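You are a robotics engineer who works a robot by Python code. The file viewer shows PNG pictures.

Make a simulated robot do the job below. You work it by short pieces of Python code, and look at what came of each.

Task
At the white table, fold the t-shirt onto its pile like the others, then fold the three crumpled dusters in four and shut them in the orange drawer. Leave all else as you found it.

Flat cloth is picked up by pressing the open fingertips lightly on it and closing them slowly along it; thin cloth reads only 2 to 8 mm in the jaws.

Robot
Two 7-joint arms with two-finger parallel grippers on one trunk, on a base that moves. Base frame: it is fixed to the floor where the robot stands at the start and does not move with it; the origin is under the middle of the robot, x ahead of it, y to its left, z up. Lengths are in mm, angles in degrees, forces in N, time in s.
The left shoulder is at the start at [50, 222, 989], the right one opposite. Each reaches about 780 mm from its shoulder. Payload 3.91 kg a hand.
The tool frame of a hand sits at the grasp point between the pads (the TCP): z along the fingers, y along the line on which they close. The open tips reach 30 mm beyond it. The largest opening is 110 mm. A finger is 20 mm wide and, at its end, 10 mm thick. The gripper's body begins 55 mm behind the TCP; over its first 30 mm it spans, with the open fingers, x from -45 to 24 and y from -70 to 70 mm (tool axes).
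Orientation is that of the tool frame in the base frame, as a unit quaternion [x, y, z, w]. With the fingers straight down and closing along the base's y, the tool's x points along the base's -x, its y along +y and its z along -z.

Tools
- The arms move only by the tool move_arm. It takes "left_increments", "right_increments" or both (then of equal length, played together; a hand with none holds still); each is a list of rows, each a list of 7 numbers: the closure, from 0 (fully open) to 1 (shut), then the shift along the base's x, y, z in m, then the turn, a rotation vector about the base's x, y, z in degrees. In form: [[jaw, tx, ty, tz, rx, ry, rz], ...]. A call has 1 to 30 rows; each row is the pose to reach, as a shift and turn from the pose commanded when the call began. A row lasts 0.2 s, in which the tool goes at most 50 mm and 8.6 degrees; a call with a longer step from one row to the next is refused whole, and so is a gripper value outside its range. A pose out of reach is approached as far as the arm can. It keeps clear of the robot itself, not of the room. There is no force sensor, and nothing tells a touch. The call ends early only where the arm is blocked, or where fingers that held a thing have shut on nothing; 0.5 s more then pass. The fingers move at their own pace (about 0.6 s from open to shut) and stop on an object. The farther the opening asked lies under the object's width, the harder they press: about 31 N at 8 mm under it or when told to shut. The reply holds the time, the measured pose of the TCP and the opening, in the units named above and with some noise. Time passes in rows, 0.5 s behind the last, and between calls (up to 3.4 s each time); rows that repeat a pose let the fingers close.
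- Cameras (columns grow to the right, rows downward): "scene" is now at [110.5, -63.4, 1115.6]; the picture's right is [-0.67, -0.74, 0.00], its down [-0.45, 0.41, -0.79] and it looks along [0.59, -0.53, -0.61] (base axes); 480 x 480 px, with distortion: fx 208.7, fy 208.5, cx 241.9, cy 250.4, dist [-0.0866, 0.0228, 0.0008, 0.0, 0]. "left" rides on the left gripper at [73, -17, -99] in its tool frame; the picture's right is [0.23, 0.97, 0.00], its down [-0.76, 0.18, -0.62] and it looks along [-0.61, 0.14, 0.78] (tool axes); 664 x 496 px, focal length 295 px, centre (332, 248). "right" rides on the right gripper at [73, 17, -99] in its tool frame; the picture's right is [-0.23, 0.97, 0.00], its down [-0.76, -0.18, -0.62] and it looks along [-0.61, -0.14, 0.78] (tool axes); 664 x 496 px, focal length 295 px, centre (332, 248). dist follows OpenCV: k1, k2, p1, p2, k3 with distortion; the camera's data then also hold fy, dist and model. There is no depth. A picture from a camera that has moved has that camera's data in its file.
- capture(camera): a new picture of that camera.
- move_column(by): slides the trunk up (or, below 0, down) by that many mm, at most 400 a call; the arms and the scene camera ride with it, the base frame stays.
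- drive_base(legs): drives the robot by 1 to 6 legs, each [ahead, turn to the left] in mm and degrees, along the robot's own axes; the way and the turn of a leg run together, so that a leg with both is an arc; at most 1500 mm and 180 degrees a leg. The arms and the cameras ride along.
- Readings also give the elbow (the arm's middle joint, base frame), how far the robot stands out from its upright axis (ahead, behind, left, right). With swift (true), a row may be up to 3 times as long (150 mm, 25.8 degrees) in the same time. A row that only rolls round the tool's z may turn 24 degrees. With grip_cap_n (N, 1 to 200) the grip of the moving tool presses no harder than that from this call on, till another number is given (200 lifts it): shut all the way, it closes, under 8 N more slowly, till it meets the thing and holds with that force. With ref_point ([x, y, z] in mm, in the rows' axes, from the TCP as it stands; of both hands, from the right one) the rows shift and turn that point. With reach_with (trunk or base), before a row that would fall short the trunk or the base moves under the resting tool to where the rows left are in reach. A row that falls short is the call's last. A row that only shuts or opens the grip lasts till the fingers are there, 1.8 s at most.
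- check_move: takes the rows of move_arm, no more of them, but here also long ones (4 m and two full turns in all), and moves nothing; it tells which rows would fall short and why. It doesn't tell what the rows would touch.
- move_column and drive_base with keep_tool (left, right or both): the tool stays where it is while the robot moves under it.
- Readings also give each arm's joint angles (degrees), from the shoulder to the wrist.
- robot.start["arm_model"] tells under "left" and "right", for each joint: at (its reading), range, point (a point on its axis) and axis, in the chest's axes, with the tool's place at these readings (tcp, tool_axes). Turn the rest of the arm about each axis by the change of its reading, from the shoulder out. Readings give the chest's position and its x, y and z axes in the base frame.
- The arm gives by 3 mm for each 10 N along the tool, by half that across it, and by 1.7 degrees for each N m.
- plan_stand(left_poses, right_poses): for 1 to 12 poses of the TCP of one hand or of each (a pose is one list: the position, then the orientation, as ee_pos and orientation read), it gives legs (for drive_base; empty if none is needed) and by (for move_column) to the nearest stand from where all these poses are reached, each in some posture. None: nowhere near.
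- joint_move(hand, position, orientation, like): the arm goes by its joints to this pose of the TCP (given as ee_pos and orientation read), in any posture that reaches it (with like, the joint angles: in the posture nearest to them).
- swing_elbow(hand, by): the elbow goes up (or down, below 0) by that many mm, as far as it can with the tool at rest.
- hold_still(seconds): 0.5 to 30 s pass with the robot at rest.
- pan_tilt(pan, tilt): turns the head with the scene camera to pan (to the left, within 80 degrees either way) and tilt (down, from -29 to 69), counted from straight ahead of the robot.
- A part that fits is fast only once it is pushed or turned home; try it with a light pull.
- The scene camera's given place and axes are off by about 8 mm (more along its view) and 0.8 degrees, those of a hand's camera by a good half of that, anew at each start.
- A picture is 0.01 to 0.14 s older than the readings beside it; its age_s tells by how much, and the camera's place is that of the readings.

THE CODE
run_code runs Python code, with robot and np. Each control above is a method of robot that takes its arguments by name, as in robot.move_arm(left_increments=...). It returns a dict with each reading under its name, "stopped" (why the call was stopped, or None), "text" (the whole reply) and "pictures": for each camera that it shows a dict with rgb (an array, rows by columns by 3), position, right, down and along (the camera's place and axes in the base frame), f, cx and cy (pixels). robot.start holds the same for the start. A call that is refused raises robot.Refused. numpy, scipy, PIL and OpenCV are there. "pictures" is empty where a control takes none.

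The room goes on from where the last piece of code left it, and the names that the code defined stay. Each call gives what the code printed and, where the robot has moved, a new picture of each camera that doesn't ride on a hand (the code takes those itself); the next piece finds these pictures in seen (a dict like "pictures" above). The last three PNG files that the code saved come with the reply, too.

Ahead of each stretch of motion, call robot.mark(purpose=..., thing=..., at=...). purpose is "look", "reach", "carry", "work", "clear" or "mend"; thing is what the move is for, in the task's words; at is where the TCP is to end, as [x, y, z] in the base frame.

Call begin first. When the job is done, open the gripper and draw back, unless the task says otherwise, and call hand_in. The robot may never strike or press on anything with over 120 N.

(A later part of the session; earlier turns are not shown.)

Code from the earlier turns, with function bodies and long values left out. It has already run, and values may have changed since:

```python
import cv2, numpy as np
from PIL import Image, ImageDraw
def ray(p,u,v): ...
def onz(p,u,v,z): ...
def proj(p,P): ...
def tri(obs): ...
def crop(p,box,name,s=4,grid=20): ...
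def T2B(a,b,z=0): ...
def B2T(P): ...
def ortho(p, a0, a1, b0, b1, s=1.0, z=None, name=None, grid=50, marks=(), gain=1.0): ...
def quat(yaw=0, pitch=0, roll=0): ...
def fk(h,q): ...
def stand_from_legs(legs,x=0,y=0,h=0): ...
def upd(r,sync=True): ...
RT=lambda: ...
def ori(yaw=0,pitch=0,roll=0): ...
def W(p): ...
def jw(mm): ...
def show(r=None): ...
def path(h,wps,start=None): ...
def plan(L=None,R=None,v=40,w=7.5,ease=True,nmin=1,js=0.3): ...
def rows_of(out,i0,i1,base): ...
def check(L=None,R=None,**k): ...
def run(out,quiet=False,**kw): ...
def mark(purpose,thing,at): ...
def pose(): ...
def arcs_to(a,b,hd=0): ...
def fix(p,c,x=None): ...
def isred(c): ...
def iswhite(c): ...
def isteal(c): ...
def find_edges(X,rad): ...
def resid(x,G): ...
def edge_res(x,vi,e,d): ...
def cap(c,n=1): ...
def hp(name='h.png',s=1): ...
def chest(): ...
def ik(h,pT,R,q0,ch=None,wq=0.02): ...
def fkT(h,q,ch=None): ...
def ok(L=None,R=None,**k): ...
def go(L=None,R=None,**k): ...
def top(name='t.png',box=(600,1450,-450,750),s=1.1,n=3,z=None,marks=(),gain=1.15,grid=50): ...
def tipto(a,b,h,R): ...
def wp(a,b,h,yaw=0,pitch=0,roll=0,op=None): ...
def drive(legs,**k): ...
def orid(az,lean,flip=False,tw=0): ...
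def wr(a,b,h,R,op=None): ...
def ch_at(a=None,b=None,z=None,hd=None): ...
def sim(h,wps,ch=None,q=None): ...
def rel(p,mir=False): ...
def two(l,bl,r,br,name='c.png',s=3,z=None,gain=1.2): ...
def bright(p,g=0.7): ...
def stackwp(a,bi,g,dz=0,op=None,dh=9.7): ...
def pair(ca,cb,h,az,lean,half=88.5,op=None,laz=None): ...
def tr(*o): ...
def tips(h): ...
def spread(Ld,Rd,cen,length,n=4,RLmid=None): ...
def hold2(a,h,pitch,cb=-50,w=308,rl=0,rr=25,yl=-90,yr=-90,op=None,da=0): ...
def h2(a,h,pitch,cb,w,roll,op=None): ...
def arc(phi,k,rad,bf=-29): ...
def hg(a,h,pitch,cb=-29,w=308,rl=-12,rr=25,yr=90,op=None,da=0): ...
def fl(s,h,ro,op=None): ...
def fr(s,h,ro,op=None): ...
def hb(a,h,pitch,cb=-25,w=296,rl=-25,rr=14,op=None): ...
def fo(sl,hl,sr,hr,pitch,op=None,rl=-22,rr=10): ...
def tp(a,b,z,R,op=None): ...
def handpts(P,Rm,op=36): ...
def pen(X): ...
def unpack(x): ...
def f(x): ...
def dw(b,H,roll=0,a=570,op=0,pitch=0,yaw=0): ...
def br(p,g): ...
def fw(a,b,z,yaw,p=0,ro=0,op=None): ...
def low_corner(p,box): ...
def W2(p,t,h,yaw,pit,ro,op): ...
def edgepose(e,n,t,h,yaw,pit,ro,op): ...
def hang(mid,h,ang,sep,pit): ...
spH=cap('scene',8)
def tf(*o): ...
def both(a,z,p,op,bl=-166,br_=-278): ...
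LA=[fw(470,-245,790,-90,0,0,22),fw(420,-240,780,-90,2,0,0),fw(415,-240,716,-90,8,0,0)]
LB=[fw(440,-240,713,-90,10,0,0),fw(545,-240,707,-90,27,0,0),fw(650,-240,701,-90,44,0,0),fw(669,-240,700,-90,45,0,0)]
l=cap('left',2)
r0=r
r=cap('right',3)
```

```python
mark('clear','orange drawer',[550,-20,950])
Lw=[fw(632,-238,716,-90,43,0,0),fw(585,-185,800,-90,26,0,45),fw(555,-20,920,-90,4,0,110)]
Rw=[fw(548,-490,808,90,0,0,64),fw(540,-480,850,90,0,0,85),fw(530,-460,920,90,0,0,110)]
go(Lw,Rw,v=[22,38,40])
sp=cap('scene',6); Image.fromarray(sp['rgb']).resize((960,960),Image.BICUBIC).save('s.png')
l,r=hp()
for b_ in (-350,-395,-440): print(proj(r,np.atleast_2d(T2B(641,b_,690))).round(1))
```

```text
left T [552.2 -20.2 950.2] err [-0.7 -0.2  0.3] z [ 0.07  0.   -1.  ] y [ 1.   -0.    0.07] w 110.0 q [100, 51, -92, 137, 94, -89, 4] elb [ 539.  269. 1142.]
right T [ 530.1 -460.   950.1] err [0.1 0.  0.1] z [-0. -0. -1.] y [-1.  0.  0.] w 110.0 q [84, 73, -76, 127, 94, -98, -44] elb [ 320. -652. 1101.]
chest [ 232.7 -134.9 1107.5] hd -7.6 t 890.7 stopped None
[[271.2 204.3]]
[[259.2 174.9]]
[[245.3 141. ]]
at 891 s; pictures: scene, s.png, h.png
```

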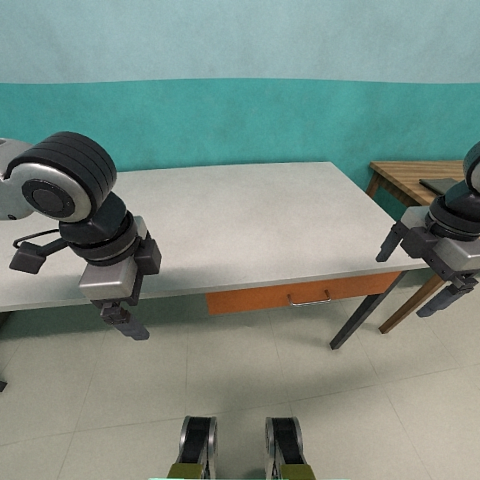

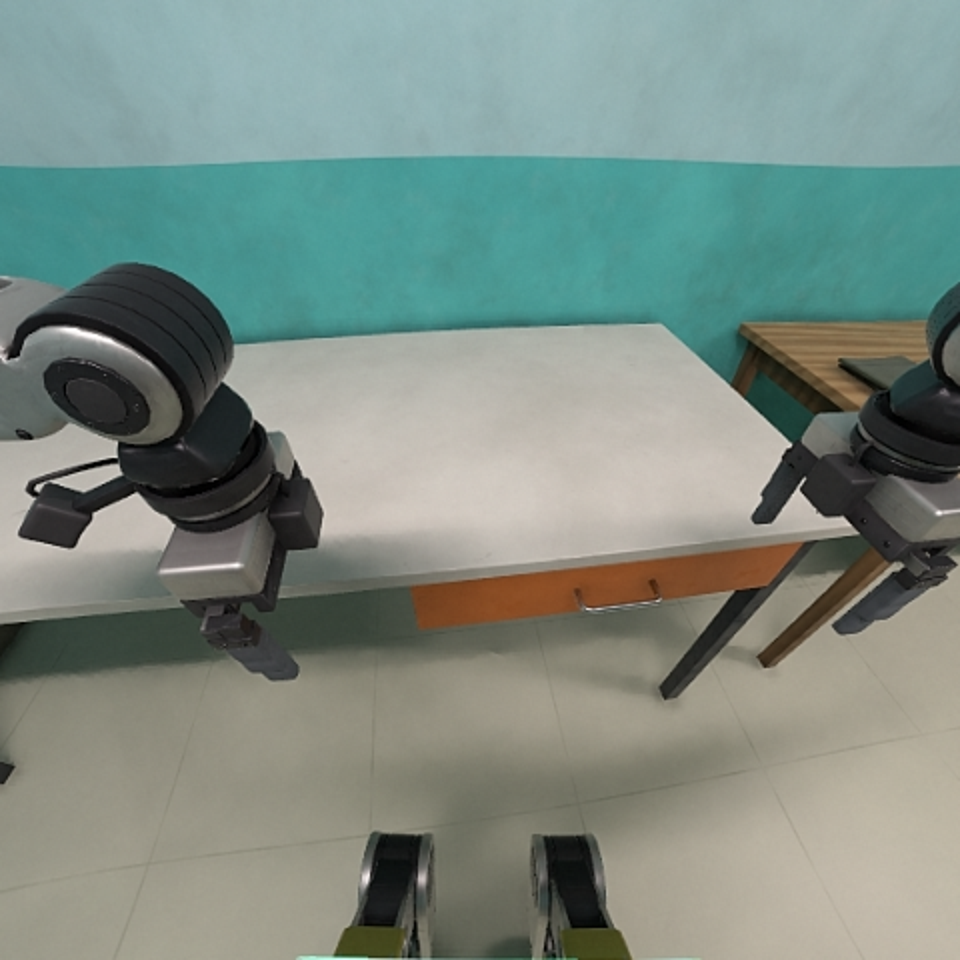

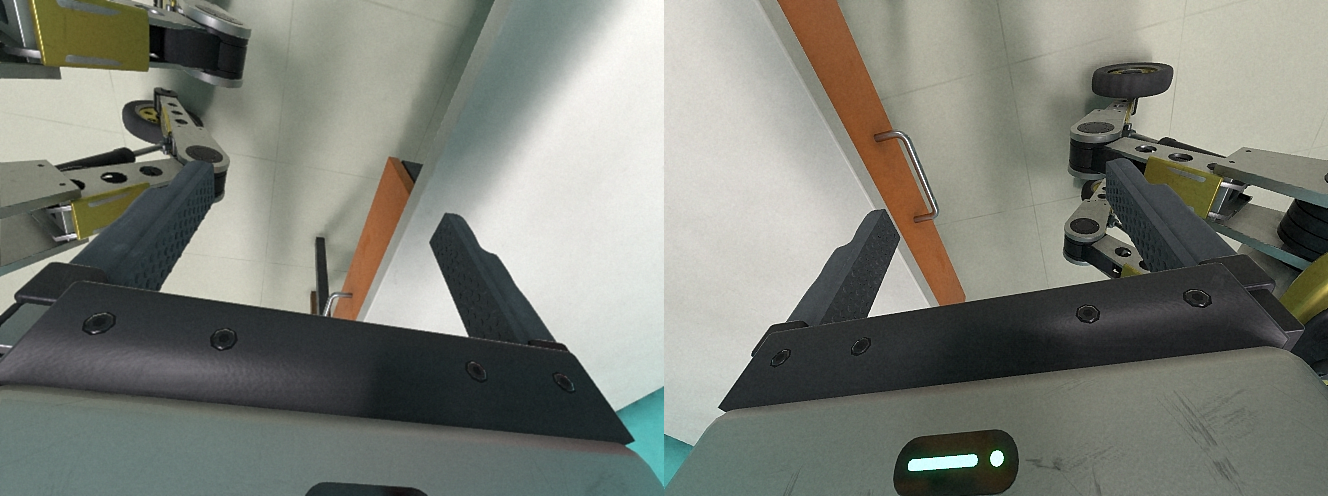

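```python
crop(br(spH,1.6),(0,150,90,235),'a.png',10)
```

```text
at 891 s; pictures: a.png
```

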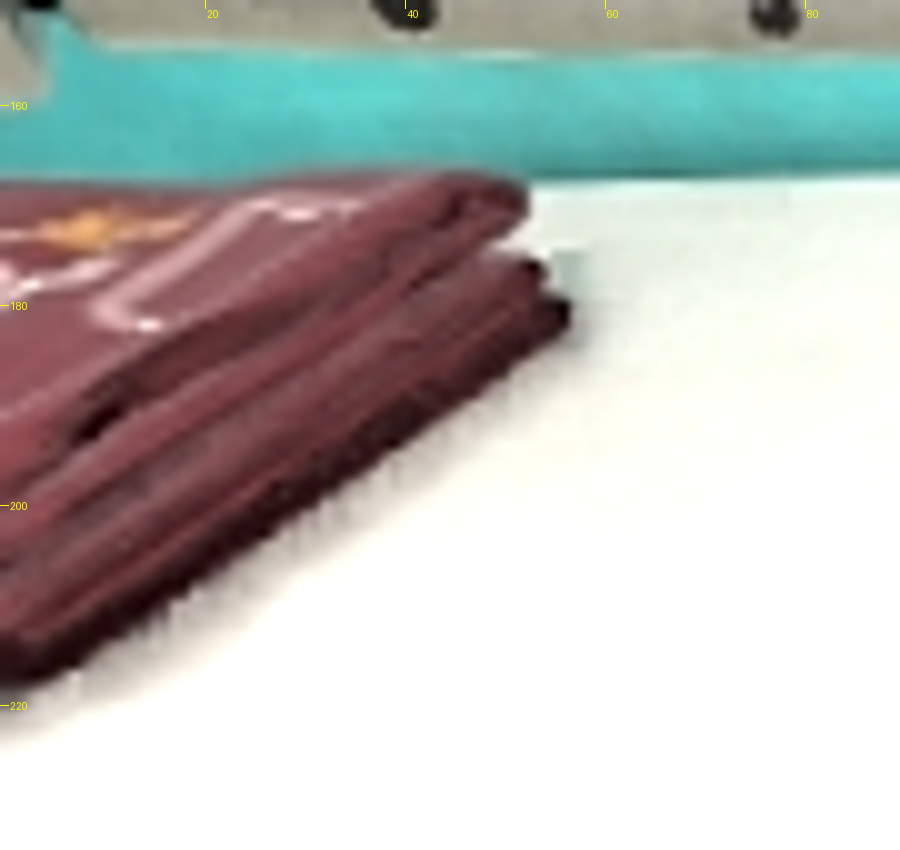

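Request:
hand_in()

```text
Handed in.
```

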